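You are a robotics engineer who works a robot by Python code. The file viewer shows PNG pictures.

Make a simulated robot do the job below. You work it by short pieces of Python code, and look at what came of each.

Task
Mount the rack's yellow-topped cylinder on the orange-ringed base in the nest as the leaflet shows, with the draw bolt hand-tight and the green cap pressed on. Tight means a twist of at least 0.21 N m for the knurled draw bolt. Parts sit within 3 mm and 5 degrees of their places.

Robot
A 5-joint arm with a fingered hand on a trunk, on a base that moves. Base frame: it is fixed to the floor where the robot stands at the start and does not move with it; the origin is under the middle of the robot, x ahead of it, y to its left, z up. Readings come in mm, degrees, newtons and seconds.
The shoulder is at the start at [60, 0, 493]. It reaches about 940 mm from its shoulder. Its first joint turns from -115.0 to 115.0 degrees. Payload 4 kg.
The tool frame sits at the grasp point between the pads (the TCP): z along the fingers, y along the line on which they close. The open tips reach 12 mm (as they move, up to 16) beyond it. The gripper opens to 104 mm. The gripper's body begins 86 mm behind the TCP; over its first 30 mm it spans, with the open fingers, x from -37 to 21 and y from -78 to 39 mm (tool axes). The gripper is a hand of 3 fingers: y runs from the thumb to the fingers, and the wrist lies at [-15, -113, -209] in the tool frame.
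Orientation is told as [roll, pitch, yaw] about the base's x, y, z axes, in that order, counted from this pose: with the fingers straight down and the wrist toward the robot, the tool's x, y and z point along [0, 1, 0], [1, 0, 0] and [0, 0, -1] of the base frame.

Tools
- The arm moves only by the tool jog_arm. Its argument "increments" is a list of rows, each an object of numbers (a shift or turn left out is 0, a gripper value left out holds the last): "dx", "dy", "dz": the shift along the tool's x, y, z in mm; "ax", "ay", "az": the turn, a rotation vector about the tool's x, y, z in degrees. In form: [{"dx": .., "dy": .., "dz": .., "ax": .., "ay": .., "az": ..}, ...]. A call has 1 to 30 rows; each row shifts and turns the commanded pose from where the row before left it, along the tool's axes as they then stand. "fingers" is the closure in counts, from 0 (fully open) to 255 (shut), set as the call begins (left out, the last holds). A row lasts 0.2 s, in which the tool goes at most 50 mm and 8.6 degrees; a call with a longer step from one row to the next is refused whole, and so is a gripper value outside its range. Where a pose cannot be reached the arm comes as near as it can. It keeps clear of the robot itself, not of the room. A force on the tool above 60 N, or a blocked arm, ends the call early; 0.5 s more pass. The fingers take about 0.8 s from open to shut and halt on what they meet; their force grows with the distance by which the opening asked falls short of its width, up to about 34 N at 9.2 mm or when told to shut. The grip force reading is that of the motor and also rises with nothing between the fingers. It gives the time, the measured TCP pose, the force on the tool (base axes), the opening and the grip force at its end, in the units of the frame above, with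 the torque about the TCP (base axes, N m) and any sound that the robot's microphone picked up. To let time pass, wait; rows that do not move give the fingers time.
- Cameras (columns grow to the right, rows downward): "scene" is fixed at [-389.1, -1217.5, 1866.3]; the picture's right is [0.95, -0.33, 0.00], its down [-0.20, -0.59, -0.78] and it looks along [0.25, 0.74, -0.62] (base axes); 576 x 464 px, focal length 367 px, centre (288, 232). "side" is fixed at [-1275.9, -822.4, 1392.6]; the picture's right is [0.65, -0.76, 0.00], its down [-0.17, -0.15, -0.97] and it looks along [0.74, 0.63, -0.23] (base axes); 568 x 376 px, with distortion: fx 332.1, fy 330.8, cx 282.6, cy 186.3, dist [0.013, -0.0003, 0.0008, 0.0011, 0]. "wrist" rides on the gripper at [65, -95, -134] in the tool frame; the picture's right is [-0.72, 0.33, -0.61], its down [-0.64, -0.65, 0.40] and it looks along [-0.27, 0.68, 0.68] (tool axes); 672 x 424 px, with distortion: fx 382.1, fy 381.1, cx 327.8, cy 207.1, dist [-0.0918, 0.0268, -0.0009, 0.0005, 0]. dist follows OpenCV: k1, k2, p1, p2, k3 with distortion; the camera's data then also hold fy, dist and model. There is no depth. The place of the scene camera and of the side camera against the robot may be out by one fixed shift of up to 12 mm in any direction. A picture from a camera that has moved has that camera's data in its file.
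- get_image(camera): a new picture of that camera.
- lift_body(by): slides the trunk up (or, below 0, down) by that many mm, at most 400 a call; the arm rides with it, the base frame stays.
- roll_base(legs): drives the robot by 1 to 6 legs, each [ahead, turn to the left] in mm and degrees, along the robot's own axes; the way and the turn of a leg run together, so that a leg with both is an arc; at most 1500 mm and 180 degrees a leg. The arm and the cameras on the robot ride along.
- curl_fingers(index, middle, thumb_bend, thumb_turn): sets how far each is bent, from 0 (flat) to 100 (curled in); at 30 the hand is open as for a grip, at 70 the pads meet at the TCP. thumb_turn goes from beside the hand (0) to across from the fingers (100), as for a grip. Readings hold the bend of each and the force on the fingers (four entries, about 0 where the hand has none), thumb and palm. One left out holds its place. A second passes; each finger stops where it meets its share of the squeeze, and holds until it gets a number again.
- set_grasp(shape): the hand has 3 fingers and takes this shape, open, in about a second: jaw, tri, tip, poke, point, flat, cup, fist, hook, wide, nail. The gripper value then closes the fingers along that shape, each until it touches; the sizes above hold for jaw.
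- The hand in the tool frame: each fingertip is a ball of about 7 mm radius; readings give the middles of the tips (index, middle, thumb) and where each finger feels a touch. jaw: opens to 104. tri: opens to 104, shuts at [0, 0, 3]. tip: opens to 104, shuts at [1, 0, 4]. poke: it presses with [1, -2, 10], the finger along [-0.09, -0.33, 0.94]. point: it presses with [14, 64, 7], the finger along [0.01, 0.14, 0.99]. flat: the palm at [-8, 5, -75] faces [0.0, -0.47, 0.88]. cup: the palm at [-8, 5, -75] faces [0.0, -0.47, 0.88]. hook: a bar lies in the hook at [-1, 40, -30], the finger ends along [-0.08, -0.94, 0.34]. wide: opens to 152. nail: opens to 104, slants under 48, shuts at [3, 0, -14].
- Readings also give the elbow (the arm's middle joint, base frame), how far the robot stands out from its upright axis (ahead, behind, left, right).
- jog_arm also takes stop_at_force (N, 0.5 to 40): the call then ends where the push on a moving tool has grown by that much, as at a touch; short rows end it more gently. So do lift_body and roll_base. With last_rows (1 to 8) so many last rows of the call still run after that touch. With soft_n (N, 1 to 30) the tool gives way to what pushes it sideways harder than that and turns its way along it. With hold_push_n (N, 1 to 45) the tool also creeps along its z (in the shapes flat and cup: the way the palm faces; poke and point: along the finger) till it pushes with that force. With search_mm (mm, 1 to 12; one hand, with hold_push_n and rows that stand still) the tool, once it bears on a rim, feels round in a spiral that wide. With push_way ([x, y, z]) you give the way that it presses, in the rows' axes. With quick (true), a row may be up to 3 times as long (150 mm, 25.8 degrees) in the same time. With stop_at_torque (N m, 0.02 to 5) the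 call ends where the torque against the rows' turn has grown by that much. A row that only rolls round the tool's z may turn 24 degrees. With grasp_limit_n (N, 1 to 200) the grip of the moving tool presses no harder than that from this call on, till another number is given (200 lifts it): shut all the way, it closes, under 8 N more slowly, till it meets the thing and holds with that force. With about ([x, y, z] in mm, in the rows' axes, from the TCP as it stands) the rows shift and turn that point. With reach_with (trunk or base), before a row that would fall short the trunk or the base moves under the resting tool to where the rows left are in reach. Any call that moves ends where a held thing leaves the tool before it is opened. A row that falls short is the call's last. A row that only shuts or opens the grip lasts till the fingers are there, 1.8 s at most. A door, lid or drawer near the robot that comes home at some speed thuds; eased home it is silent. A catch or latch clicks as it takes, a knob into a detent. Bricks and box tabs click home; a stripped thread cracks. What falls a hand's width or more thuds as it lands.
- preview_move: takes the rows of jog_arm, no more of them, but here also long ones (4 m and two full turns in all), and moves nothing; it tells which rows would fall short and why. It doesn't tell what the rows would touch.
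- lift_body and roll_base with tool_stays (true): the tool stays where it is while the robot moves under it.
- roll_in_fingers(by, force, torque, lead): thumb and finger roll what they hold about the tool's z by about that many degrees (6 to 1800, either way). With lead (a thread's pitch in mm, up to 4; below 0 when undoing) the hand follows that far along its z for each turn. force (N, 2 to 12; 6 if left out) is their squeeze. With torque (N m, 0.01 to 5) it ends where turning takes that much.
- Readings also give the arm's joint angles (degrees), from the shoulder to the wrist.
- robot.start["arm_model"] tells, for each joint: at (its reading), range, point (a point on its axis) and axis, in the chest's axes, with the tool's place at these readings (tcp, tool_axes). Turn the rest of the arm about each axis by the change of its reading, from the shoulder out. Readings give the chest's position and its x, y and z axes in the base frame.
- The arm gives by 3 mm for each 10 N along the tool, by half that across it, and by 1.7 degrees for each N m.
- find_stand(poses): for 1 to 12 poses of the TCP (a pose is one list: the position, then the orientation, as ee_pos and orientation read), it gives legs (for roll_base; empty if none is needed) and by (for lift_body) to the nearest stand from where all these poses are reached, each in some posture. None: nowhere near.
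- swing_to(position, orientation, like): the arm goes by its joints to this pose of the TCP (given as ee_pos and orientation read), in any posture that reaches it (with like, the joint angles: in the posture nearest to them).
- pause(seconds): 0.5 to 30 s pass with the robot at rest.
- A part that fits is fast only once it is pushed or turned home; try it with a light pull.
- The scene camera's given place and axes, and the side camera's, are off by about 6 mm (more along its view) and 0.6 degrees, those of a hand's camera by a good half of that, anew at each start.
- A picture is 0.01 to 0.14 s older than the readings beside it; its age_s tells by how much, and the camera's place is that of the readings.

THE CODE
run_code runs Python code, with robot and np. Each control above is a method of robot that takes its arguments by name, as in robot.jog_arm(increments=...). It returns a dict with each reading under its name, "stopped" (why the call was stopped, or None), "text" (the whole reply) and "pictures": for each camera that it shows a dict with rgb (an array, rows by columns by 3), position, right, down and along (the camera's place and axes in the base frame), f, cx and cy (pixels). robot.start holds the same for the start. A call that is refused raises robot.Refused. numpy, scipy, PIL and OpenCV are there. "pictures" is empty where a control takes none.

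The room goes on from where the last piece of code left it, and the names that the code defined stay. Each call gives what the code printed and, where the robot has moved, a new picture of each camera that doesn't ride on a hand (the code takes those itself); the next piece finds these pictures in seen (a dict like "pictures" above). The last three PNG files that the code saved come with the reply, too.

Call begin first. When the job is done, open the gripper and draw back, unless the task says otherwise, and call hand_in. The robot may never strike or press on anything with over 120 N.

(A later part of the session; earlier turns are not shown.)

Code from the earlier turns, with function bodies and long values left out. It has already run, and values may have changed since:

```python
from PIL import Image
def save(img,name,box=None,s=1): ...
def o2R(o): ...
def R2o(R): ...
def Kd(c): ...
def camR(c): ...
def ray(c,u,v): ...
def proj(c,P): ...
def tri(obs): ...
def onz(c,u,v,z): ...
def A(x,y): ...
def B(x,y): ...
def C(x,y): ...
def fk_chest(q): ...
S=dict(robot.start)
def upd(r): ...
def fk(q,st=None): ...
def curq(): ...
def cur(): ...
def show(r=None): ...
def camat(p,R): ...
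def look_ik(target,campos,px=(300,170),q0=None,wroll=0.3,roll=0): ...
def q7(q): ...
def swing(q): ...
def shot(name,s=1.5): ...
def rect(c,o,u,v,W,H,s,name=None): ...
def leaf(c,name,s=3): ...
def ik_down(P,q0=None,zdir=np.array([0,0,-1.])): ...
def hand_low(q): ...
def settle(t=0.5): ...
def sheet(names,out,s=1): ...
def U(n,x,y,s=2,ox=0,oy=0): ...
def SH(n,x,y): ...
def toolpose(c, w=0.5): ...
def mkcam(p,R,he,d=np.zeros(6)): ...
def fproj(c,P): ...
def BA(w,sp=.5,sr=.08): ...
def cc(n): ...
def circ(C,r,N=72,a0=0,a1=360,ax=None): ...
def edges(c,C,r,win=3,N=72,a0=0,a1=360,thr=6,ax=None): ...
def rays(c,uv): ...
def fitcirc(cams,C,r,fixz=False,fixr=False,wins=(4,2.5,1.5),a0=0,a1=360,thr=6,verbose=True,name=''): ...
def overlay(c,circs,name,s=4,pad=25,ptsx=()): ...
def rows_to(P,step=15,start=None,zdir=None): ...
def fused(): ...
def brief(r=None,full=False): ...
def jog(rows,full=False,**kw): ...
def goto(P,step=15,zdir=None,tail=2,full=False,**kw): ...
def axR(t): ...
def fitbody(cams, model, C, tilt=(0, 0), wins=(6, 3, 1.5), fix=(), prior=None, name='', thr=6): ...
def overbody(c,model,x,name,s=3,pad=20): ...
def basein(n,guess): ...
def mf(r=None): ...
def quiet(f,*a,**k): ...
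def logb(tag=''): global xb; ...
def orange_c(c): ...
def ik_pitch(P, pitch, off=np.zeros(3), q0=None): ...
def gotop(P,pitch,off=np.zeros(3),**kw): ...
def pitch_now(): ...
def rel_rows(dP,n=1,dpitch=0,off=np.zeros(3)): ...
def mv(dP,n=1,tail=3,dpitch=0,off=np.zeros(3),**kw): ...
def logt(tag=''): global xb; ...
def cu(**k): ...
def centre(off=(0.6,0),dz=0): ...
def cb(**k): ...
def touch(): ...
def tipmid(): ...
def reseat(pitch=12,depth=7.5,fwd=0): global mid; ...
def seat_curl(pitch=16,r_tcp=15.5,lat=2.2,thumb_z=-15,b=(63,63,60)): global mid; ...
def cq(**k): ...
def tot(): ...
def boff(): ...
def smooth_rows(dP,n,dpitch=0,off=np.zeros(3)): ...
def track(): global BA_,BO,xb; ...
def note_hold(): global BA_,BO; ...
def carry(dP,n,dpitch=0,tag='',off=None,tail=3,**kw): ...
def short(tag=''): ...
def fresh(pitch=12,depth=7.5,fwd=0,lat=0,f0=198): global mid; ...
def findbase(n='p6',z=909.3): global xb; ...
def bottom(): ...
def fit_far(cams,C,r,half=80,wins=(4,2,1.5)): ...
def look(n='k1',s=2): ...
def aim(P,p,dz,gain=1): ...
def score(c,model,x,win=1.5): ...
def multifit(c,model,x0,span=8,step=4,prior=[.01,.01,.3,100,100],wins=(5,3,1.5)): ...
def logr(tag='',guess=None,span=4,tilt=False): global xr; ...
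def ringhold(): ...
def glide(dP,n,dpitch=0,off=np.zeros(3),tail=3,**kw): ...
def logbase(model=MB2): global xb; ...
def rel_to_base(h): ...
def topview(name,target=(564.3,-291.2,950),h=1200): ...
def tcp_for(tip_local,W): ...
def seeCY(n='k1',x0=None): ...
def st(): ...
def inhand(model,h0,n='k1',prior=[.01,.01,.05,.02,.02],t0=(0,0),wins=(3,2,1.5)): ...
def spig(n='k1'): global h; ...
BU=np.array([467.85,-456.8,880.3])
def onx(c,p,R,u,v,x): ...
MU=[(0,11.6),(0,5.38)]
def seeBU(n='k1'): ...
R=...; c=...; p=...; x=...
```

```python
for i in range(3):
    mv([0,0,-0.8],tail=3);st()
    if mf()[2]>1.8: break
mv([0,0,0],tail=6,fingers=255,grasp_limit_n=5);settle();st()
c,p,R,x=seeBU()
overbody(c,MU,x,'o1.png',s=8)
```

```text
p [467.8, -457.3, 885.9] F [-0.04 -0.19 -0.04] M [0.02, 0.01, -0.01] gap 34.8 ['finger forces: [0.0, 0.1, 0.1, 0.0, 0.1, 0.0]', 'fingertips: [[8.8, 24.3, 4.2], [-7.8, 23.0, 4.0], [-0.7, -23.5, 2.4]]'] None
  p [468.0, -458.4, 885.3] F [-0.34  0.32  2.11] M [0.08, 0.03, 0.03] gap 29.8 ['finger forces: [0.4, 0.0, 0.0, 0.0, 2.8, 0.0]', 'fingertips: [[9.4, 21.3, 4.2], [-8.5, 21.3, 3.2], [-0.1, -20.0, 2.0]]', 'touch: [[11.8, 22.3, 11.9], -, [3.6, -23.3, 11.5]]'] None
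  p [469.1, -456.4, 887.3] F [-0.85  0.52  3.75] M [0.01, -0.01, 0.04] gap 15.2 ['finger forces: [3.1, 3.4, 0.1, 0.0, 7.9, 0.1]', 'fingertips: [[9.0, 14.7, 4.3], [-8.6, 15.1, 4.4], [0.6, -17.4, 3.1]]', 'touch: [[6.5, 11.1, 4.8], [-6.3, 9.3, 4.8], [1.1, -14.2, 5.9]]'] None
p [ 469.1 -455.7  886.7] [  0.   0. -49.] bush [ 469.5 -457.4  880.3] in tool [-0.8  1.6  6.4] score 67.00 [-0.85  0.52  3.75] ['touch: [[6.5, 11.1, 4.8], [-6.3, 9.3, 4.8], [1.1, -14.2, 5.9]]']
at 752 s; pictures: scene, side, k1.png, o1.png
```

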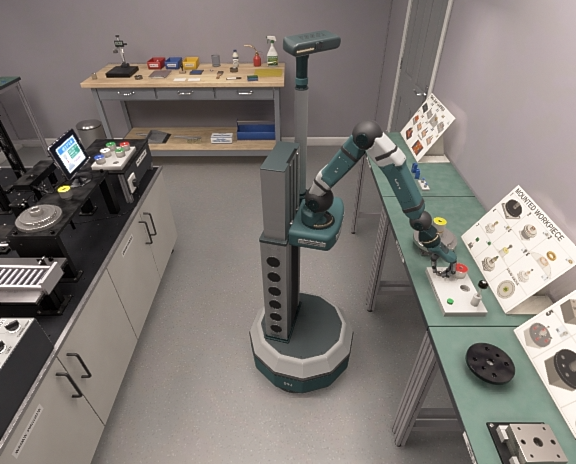

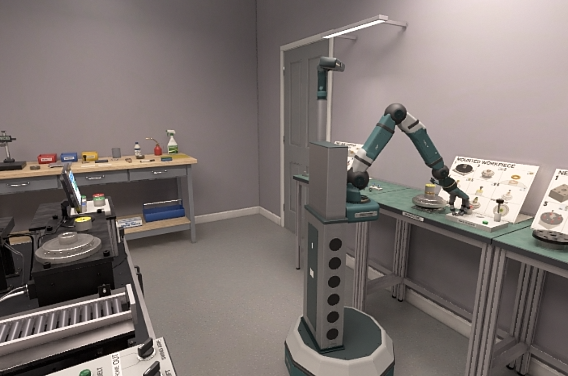

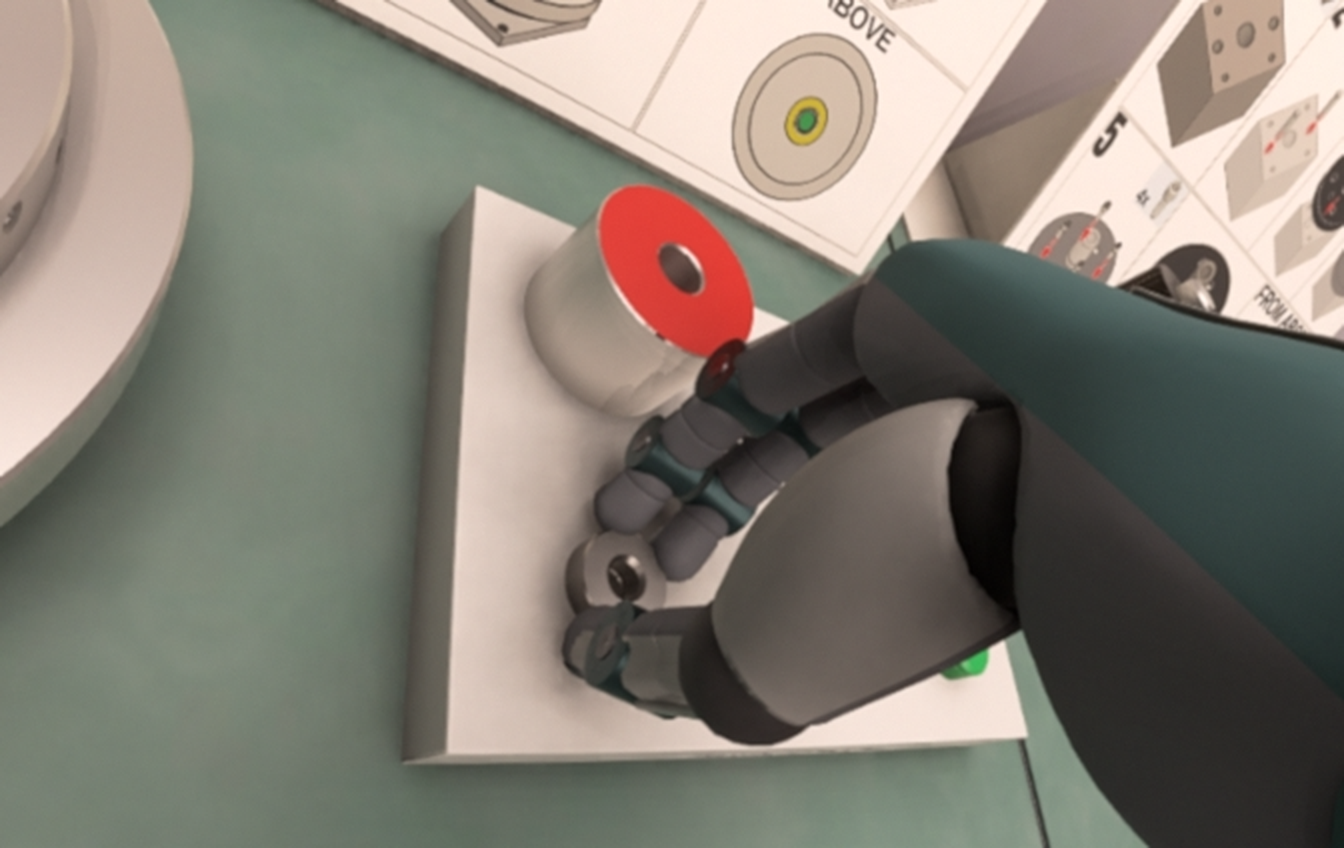

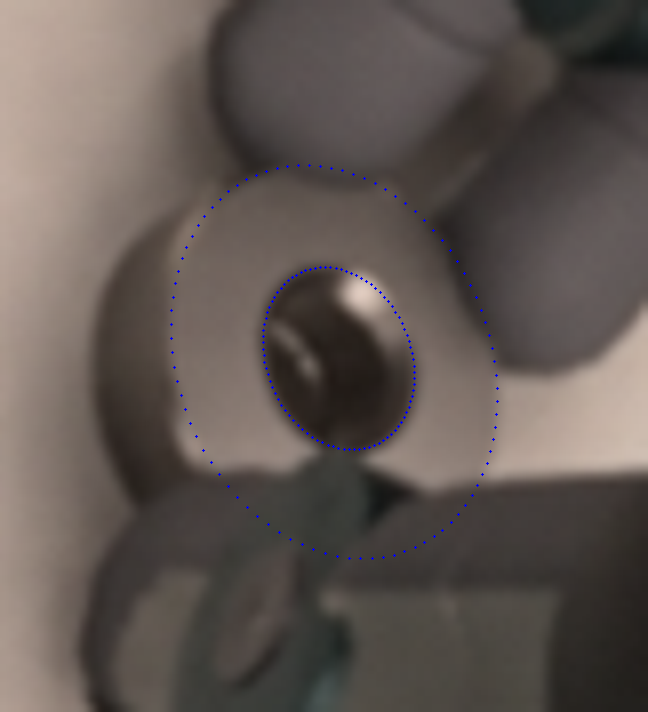

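```python
def inBU(h0,n='k1',prior=[.01,.01,.3,100,100]):
    c,(p,R)=look(n)
    s,x=multifit(c,[(0,5.38)],np.r_[p+R@h0,0,0],span=2,step=2,prior=prior,wins=(2,1.5,1))
    uv=fproj(c,x[:3])[0]
    print('p',p.round(1),'bush',x[:3].round(1),'in tool',((x[:3]-p)@R).round(1),'uv',uv.round(1),'score %.2f'%s)
    return c,p,R,x
hb=np.array([0.3,0,5.0])
c,p,R,x=inBU(hb,prior=[.01,.01,100,100,100])
for d in (2,2,2,2):
    glide([0,0,d],2);st();c,p,R,x=inBU(hb,prior=[.01,.01,100,100,100])
settle(3);st();c,p,R,x=inBU(hb,prior=[.01,.01,100,100,100])
overbody(c,MU,x,'o1.png',s=8)
```

```text
p [ 469.1 -455.7  886.7] bush [ 469.4 -456.2  881.7] in tool [-0.1  0.6  5. ] uv [313.  288.3] score 68.00
  p [468.3, -457.5, 886.3] F [-1.61  0.65  1.07] M [0.01, 0.03, 0.05] gap 15.2 ['finger forces: [2.6, 3.0, 0.0, 0.1, 6.5, 0.1]', 'fingertips: [[9.0, 14.7, 4.3], [-8.8, 14.1, 4.1], [0.6, -17.4, 3.1]]', 'touch: [[5.1, 11.0, 4.7], [-7.4, 9.5, 4.9], [1.0, -12.0, 4.7]]'] None
p [ 468.8 -457.3  886.4] bush [ 468.8 -457.3  881.4] in tool [-0.  0.  5.] uv [312.4 289.1] score 63.00
  p [468.4, -458.0, 890.9] F [ 0.15 -0.47  3.92] M [-0.01, -0.02, 0.02] gap 14.1 ['finger forces: [2.0, 1.1, 0.0, 0.1, 3.1, 0.1]', 'fingertips: [[8.1, 10.8, 3.1], [-8.5, 13.4, 3.5], [0.5, -12.0, 1.1]]', 'touch: [[6.2, 9.2, 7.7], [-4.3, 10.2, 9.8], [0.4, -10.8, 9.6]]'] None
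p [ 468.5 -458.2  890.9] bush [ 468.5 -454.6  885.9] in tool [ 2.3 -2.7  5. ] uv [306.5 290.9] score 36.00
  p [467.1, -456.8, 891.0] F [ 0.22 -0.44  1.42] M [0.01, -0.02, -0.01] gap 13.1 ['finger forces: [1.3, 0.8, 0.1, 0.0, 2.0, 0.0]', 'fingertips: [[8.1, 10.8, 3.1], [-9.0, 11.1, 2.1], [-0.1, -9.9, 2.6]]', 'touch: [[7.4, 9.4, 8.9], [-5.1, 10.2, 9.6], [-1.2, -10.9, 9.7]]'] None
p [ 466.9 -456.8  891.3] bush [ 467.  -452.5  886.3] in tool [ 2.9 -3.2  5. ] uv [305.2 291.1] score 38.00
STOP stopped in row 5: the held thing left the tool; the commanded pose is now the measured one
  p [467.5, -458.0, 892.1] F [-0.25 -0.26 -0.32] M [0.01, -0.02, -0.03] gap 4.5 ['finger forces: [1.0, 0.1, 0.1, 0.0, 1.4, 0.1]', 'fingertips: [[8.7, 9.6, 4.5], [-8.7, 10.8, 4.1], [-0.3, -10.9, 3.1]]', 'touch: [[7.4, 8.1, 11.3], -, [-1.0, -11.6, 11.9]]'] stopped in row 5: the held thing left the tool; the commanded pose is now the measured one
p [ 467.8 -457.6  892.6] bush [ 466.5 -454.5  887.6] in tool [ 1.2 -3.2  5. ] uv [308.  293.2] score 19.00
  p [467.6, -457.9, 892.5] F [ 0.73 -0.04  2.48] M [-0.03, 0.0, 0.0] gap 4.0 ['finger forces: [2.0, 4.1, 0.0, 0.0, 4.1, 0.1]', 'fingertips: [[9.0, 7.8, 4.4], [-9.3, 9.8, 3.5], [-0.3, -10.9, 3.1]]', 'touch: [[6.9, 8.6, 11.8], [-4.6, 8.1, 10.8], [0.3, -13.4, 12.2]]'] None
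p [ 467.9 -457.5  892.9] bush [ 467.1 -458.5  887.9] in tool [-1.2  0.2  5. ] uv [314.5 290.2] score 18.00
at 760 s; pictures: scene, side, k1.png, o1.png
```

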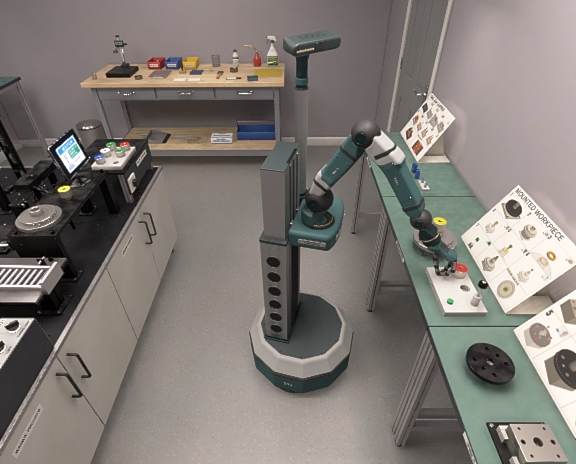

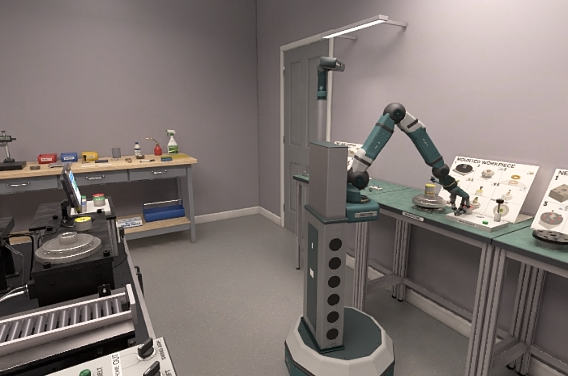

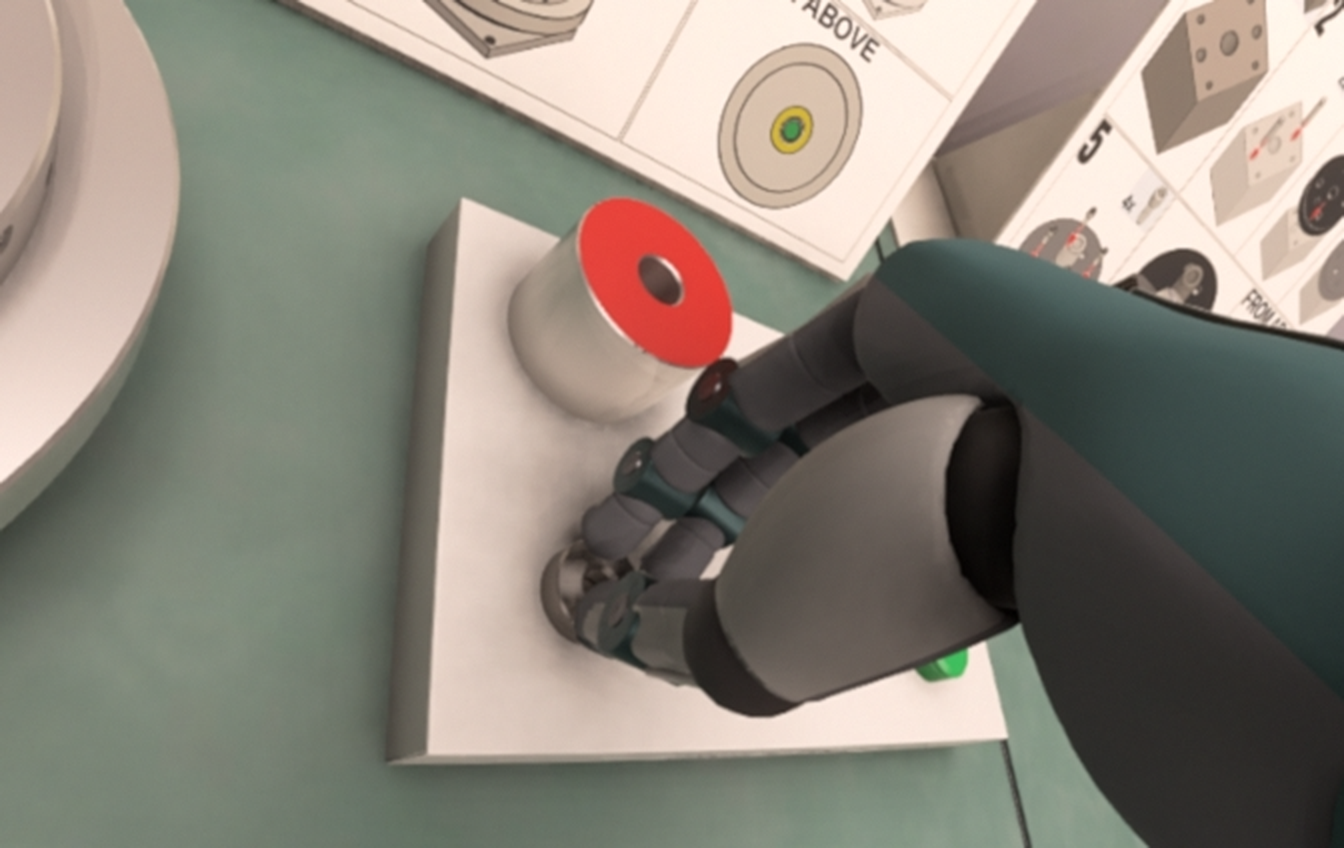

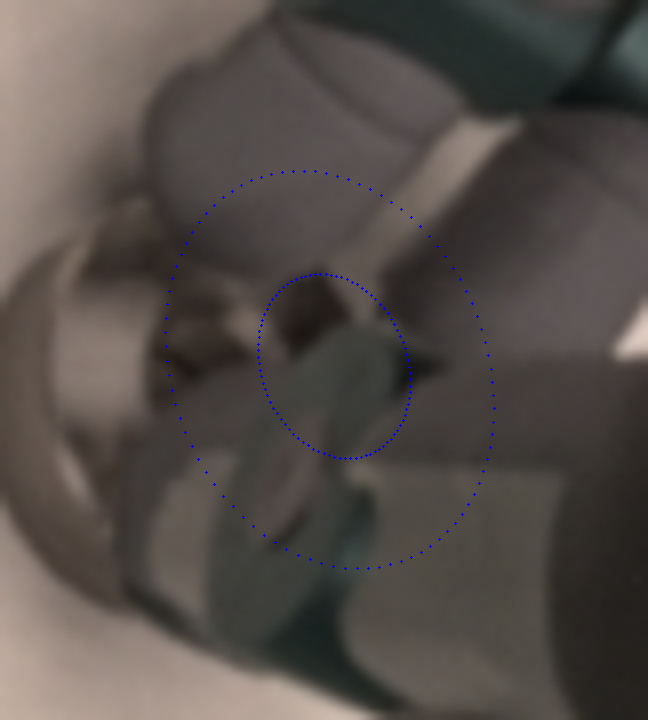

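```python
glide([0,0,6],2,fingers=215);glide([0,0,55],6);st()
r=upd(robot.set_grasp(shape='nail'));st()
for f in (120,150,165,180,195):
    mv([0,0,0],tail=4,fingers=f);print(f);st()
mv([0,0,0],tail=4,fingers=165);st()
c,p,R,x=seeBU()
Image.fromarray(c['rgb'][150:390,220:460]).resize((960,960),Image.BICUBIC).save('o1.png')
```

```text
p [467.5, -458.1, 955.3] F [-0.17 -0.44 -0.14] M [-0.01, 0.0, 0.01] gap 15.5 ['finger forces: [0.1, 0.1, 0.0, 0.0, 0.0, 0.0]', 'fingertips: [[8.9, 15.5, 3.7], [-9.1, 15.3, 3.9], [0.5, -15.8, 3.1]]'] None
  p [467.4, -458.0, 955.2] F [-0.5 -0.1  0.4] M [0.02, 0.0, -0.01] gap 102.9 ['finger forces: [0.0, 0.0, 0.1, 0.0, 0.1, 0.0]', 'fingertips: [[-0.1, 58.3, 2.8], [-9.7, -3.6, -44.9], [-0.2, -57.6, 2.1]]'] None
120
  p [467.4, -458.0, 955.2] F [0.2  0.13 0.05] M [0.01, 0.02, 0.01] gap 55.6 ['finger forces: [0.1, 0.0, 0.0, 0.0, 0.0, 0.0]', 'fingertips: [[-0.7, 34.4, -8.0], [-10.0, -4.3, -46.2], [0.6, -35.4, -8.5]]'] None
150
  p [467.4, -458.0, 955.2] F [ 0.   -0.03 -0.02] M [0.01, 0.02, 0.01] gap 42.8 ['finger forces: [0.0, 0.1, 0.0, 0.1, 0.0, 0.0]', 'fingertips: [[0.6, 29.4, -13.0], [-10.0, -4.3, -46.2], [0.9, -28.8, -15.0]]'] None
165
  p [467.4, -458.0, 955.1] F [ 0.09  0.1  -0.05] M [0.01, -0.02, 0.01] gap 36.8 ['finger forces: [0.0, 0.0, 0.0, 0.0, 0.0, 0.1]', 'fingertips: [[1.4, 24.5, -13.7], [-10.0, -4.3, -46.2], [2.0, -26.4, -14.9]]'] None
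180
  p [467.4, -458.0, 955.2] F [-0.06 -0.03 -0.15] M [0.0, -0.03, 0.0] gap 30.7 ['finger forces: [0.1, 0.0, 0.1, 0.0, 0.0, 0.0]', 'fingertips: [[2.5, 22.6, -14.1], [-10.0, -4.3, -46.2], [1.8, -22.8, -14.6]]'] None
195
  p [467.4, -458.0, 955.1] F [-0.04  0.13 -0.19] M [-0.03, 0.0, -0.01] gap 25.2 ['finger forces: [0.1, 0.0, 0.0, 0.0, 0.0, 0.1]', 'fingertips: [[2.3, 19.3, -14.5], [-10.0, -4.3, -46.2], [2.9, -19.5, -15.2]]'] None
  p [467.4, -458.0, 955.2] F [-0.18 -0.18  0.05] M [-0.04, 0.0, 0.01] gap 36.6 ['finger forces: [0.0, 0.0, 0.0, 0.0, 0.1, 0.0]', 'fingertips: [[1.7, 25.2, -13.7], [-10.0, -4.3, -46.2], [1.6, -25.8, -14.9]]'] None
p [ 466.9 -458.4  954.5] [ -0.1  -0.1 -49.1] bush [ 468.9 -457.4  880.3] in tool [ 2.3  0.5 74.2] score 67.00 [-0.18 -0.18  0.05] []
at 774 s; pictures: scene, side, k1.png, o1.png
```

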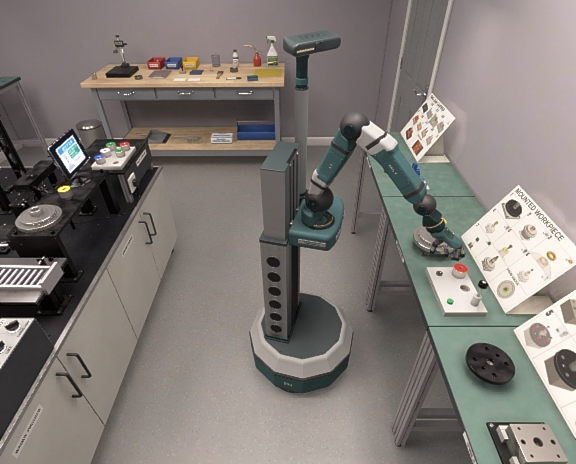

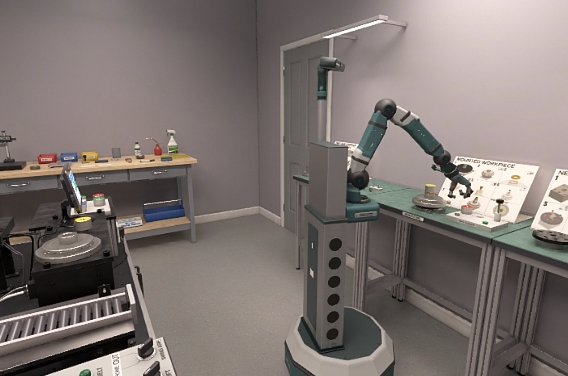

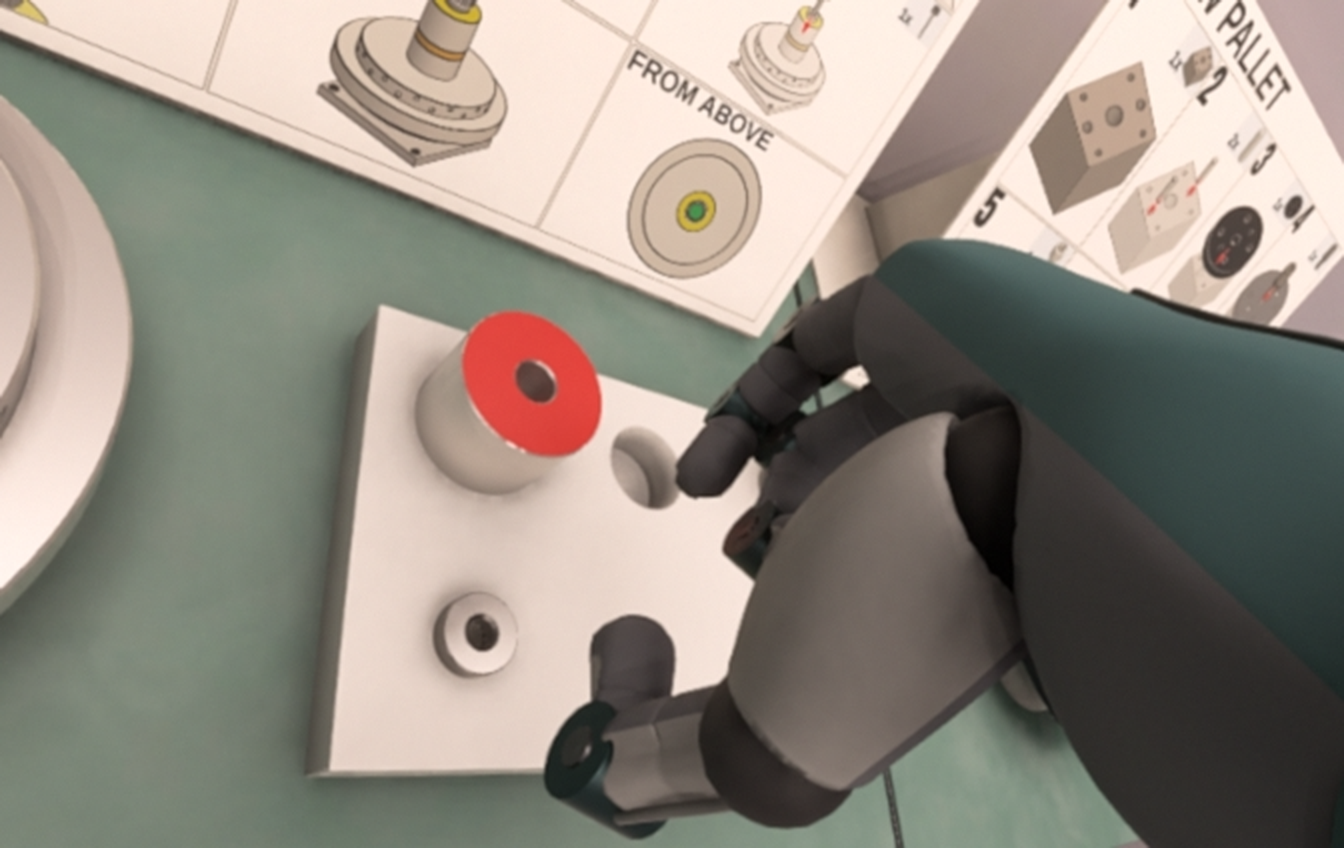

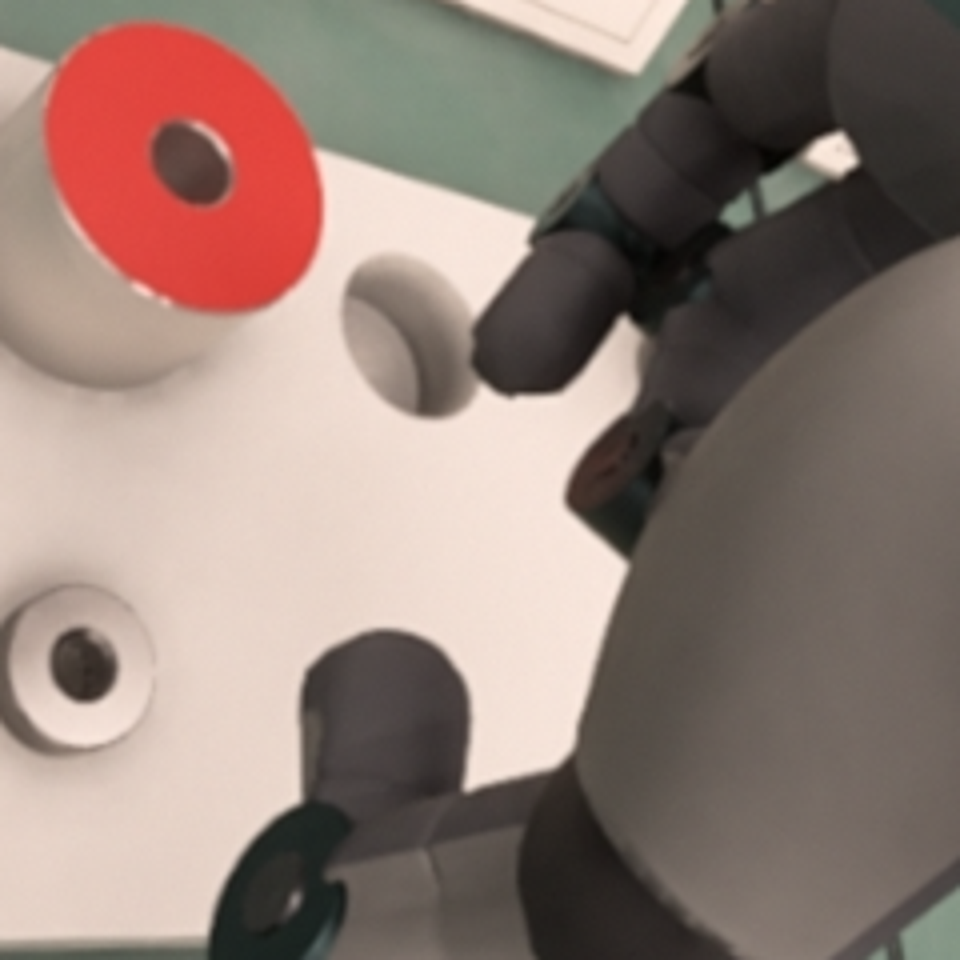

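```python
BU=np.array([467.9,-456.9,880.6])
def servo_down(see,off,zs,gain=.7,fs=2.5,W=None):
    global c,p,R,x
    for z in zs:
        tg=x[:3]-R@np.r_[off,0]
        e=tg[:2]-p[:2]
        mv(np.r_[e*gain,z-p[2]],n=max(1,int(abs(z-p[2])/5)),stop_at_force=fs);s=S['stopped'];settle()
        c,p,R,x=see()
        if s or touch(): print('stopped',s);return True
servo_down(seeBU,[1.7,-.3],(925,905,892,882,876))
st()
Image.fromarray(c['rgb'][100:340,220:460]).resize((960,960),Image.BICUBIC).save('o1.png')
```

```text
p [ 467.3 -458.5  924.6] [ -0.   -0.1 -49. ] bush [ 468.2 -457.1  880.6] in tool [ 1.7 -0.5 44. ] score 64.00 [ 0.3  -0.1   0.23] []
p [ 467.2 -458.4  905.1] [  0.   -0.1 -49.1] bush [ 467.9 -457.   880.6] in tool [ 1.4 -0.7 24.5] score 64.00 [ 0.02 -0.25 -0.06] []
p [ 467.1 -458.1  892.2] [  0.   -0.1 -49. ] bush [ 468.5 -457.5  880.6] in tool [ 1.4  0.4 11.6] score 66.00 [-0.08  0.47  0.14] []
p [ 468.1 -458.2  881.1] [ -0.1  -0.1 -49. ] bush [ 468.4 -457.2  880.6] in tool [ 0.9 -0.6  0.5] score 57.00 [ 0.53 -0.26  0.33] []
p [ 467.6 -459.4  875. ] [ -0.1  -0.1 -49. ] bush [ 468.1 -456.6  880.6] in tool [ 2.2 -1.8 -5.6] score 67.00 [ 0.24  0.09 -0.04] []
  p [467.2, -459.5, 874.6] F [ 0.24  0.09 -0.04] M [0.01, 0.01, -0.04] gap 36.6 ['finger forces: [0.1, 0.0, 0.1, 0.1, 0.1, 0.0]', 'fingertips: [[1.7, 25.2, -13.7], [-10.0, -4.3, -46.2], [1.6, -25.8, -14.9]]'] None
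at 783 s; pictures: scene, side, k1.png, o1.png
```

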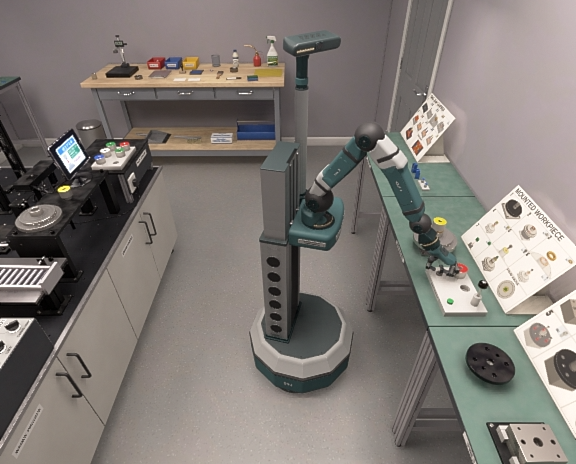

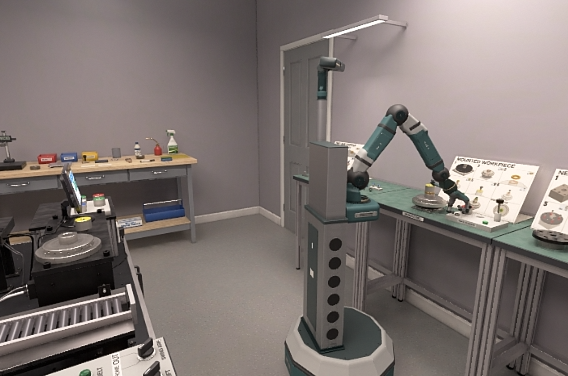

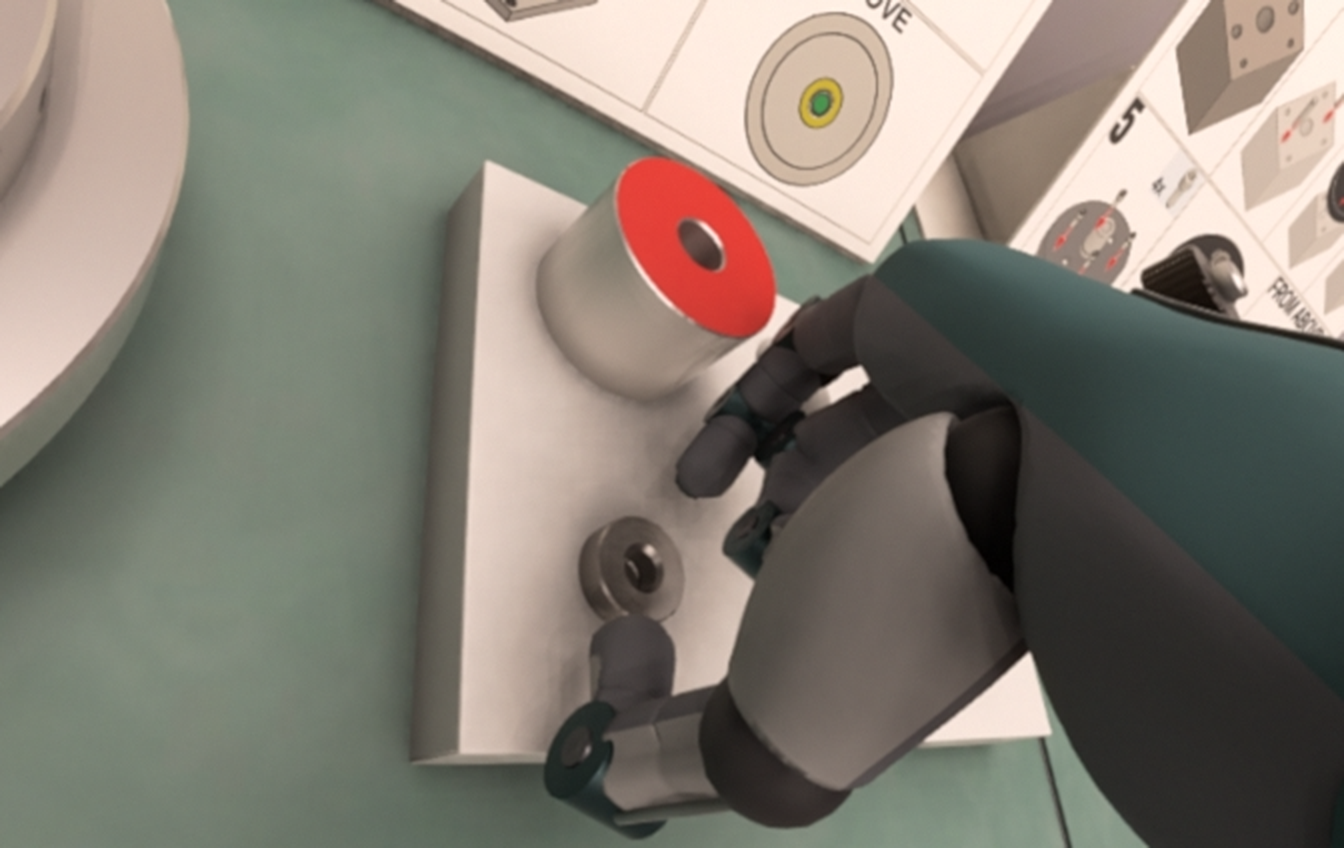

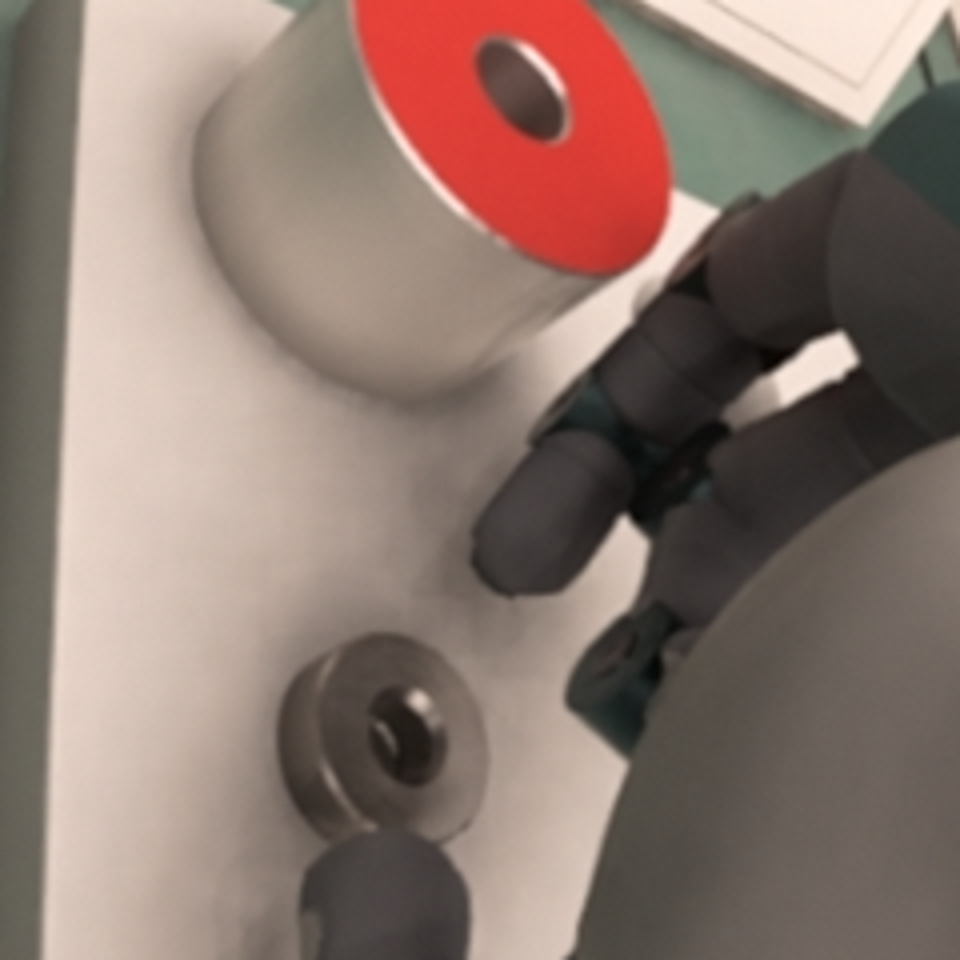

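```python
for i in range(10):
    tg=x[:3]-R@np.array([2,-.3,0]);e=tg[:2]-p[:2]
    mv(np.r_[np.clip(e*.4,-.6,.6),-1.3],n=1,stop_at_force=2);settle()
    c,p,R,x=seeBU()
    if mf()[2]>1.0 or touch(): break
st()
Image.fromarray(c['rgb'][130:370,220:460]).resize((960,960),Image.BICUBIC).save('o1.png')
```

```text
p [ 467.  -459.9  875.5] [ -0.1  -0.1 -49.1] bush [ 468.5 -458.8  880.6] in tool [ 1.8  0.2 -5.1] score 57.00 [0.38 0.41 0.21] []
p [ 466.8 -458.5  872.6] [  0.   -0.1 -49. ] bush [ 467.9 -456.7  880.6] in tool [ 2.1 -0.6 -8. ] score 61.00 [-0.42  0.24  0.35] []
p [ 467.3 -458.9  872.1] [ -0.   -0.1 -49. ] bush [ 468.5 -457.7  880.6] in tool [ 1.7 -0.1 -8.5] score 63.00 [ 0.12 -0.3   0.04] []
p [ 466.8 -458.4  870.4] [ -0.   -0.1 -49. ] bush [ 468.4 -457.2  880.6] in tool [  2.    0.2 -10.2] score 55.00 [-0.22  0.12  0.3 ] []
p [ 466.7 -459.3  870. ] [ -0.1  -0.1 -49. ] bush [ 468.3 -458.8  880.6] in tool [  1.5   0.7 -10.6] score 56.00 [ 0.29 -0.14 -0.12] []
p [ 467.7 -457.8  868.5] [  0.   -0.1 -49. ] bush [ 469.2 -456.9  880.6] in tool [  1.7   0.4 -12.1] score 56.00 [0.04 0.1  0.11] []
p [ 467.4 -458.8  867. ] [ -0.1  -0.3 -49. ] bush [ 469.  -456.7  880.6] in tool [  2.5  -0.4 -13.6] score 50.00 [-0.82  0.08  1.21] ['touch: [[4.8, 21.6, -6.1], -, -]']
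  p [467.3, -459.2, 866.5] F [-0.82  0.08  1.21] M [-0.02, -0.04, 0.0] gap 36.7 ['finger forces: [1.6, 0.1, 0.1, 0.0, 0.0, 0.0]', 'fingertips: [[2.2, 26.2, -14.1], [-10.0, -4.3, -46.2], [1.6, -25.8, -14.9]]', 'touch: [[4.8, 21.6, -6.1], -, -]'] None
at 795 s; pictures: scene, side, k1.png, o1.png
```

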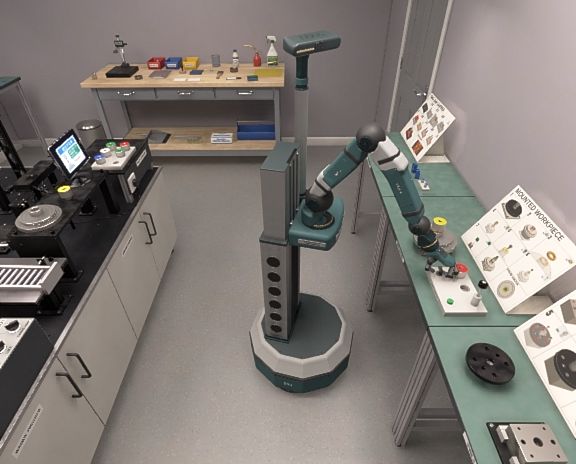

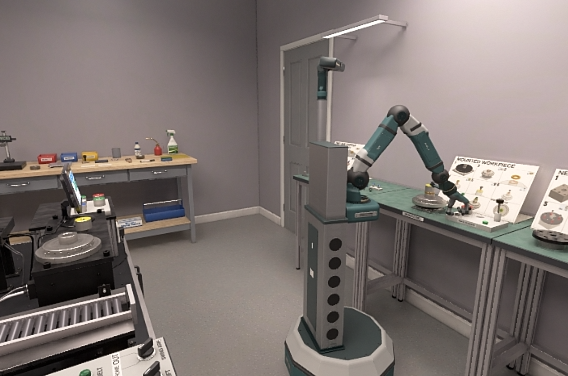

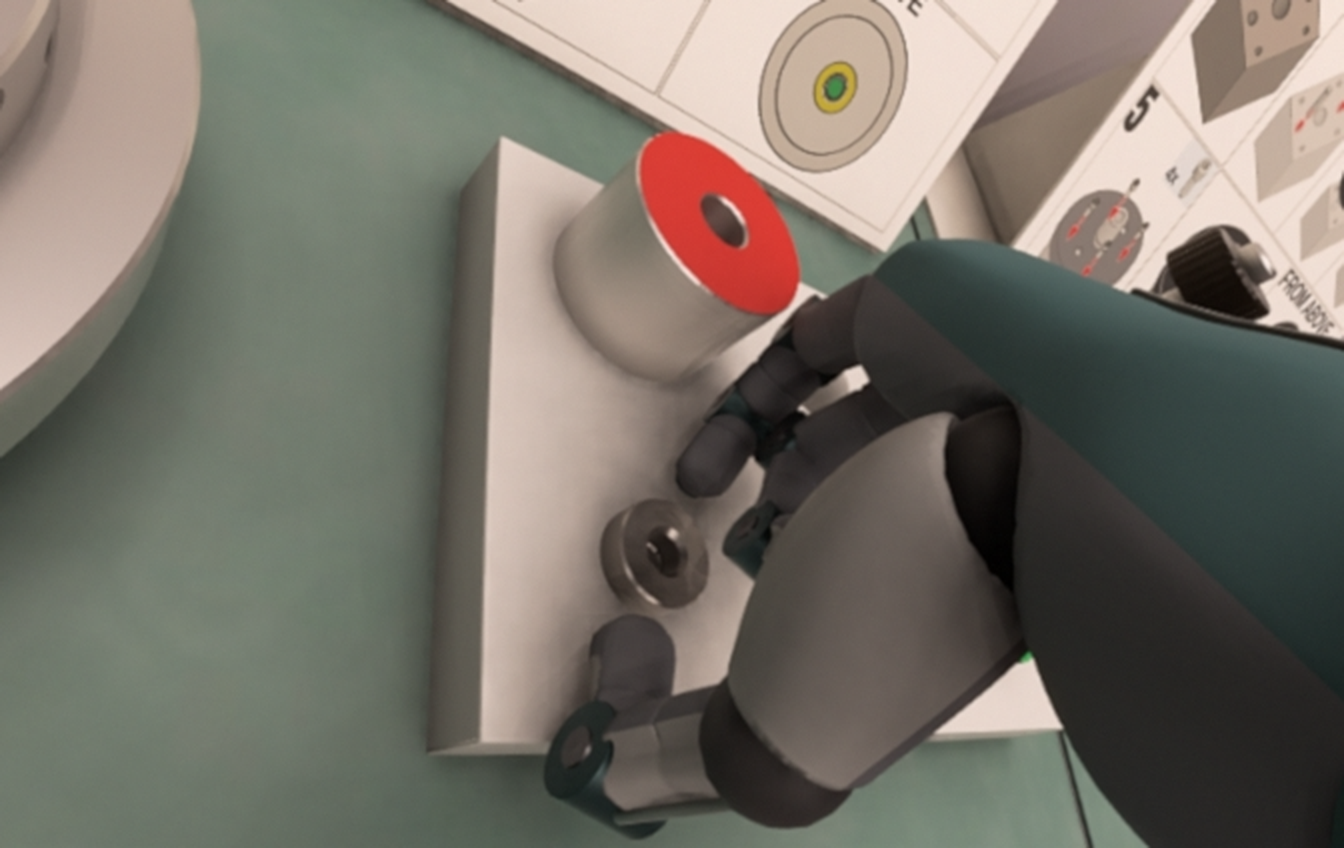

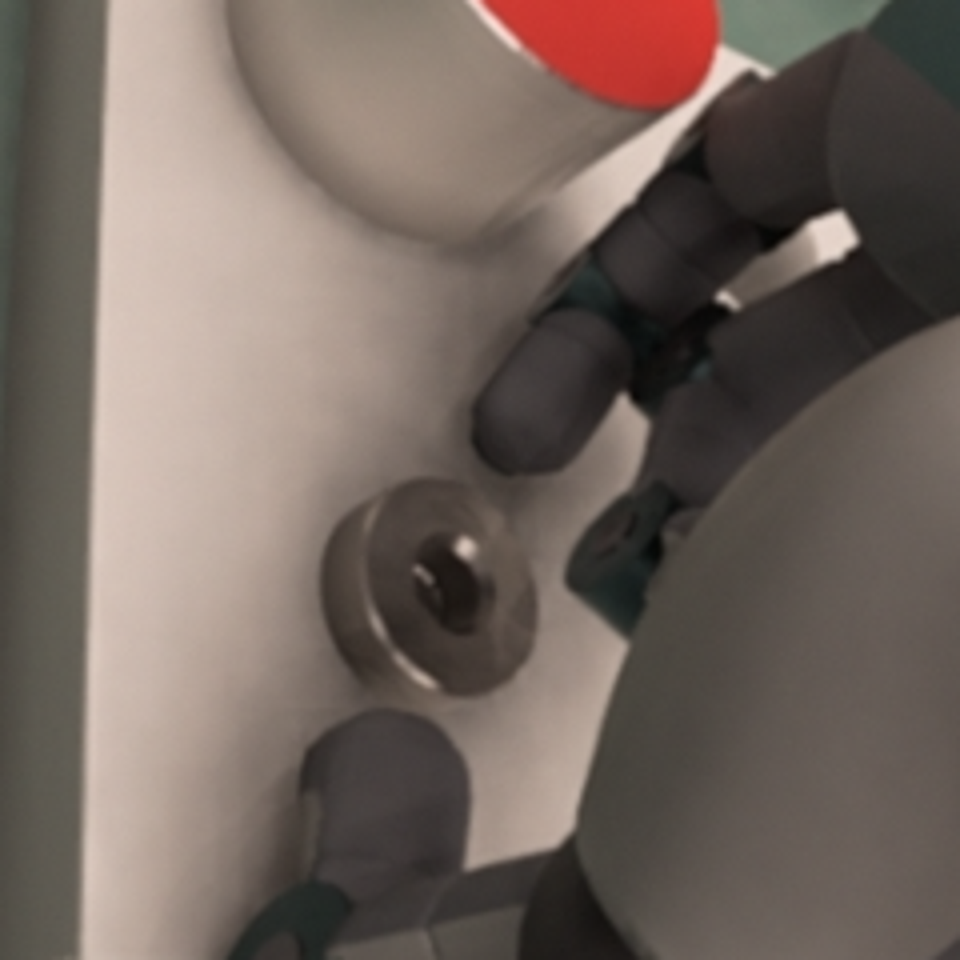

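```python
r=upd(robot.jog_arm(increments=[{}]*3,hold_push_n=3));st()
r=upd(robot.jog_arm(increments=[{}]*5,fingers=255,grasp_limit_n=5,hold_push_n=3));st()
settle();st()
c,p,R,x=seeBU()
Image.fromarray(c['rgb'][190:350,250:410]).resize((960,960),Image.BICUBIC).save('o1.png')
```

```text
p [467.5, -459.1, 866.7] F [-0.2   0.43  1.97] M [-0.04, -0.02, 0.0] gap 36.7 ['finger forces: [2.8, 0.0, 0.0, 0.1, 0.0, 0.1]', 'fingertips: [[0.7, 26.0, -14.3], [-10.0, -4.3, -46.2], [1.6, -25.8, -14.9]]', 'touch: [[5.4, 22.2, -6.4], -, -]'] None
  p [465.8, -459.7, 867.7] F [-1.48 -1.52  3.28] M [-0.04, -0.04, 0.02] gap 19.5 ['finger forces: [8.7, 0.1, 0.1, 0.1, 5.4, 0.1]', 'fingertips: [[2.3, 14.1, -13.7], [-9.2, -3.7, -56.8], [3.5, -20.2, -14.7]]', 'touch: [[3.7, 12.1, -10.1], -, [3.3, -13.9, -14.7]]'] None
  p [465.8, -459.7, 867.7] F [-1.31 -1.62  3.4 ] M [0.0, -0.08, -0.04] gap 19.5 ['finger forces: [8.7, 0.0, 0.0, 0.0, 5.4, 0.1]', 'fingertips: [[2.3, 14.1, -13.7], [-9.2, -3.7, -56.8], [3.5, -20.2, -14.7]]', 'touch: [[4.8, 12.2, -10.3], -, [3.3, -14.0, -14.5]]'] None
p [ 466.4 -460.2  866.6] [  0.   -0.2 -49.2] bush [ 467.2 -457.2  880.6] in tool [  2.6  -1.8 -14. ] score 53.00 [-1.31 -1.62  3.4 ] ['touch: [[4.8, 12.2, -10.3], -, [3.3, -14.0, -14.5]]']
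at 799 s; pictures: scene, side, k1.png, o1.png
```

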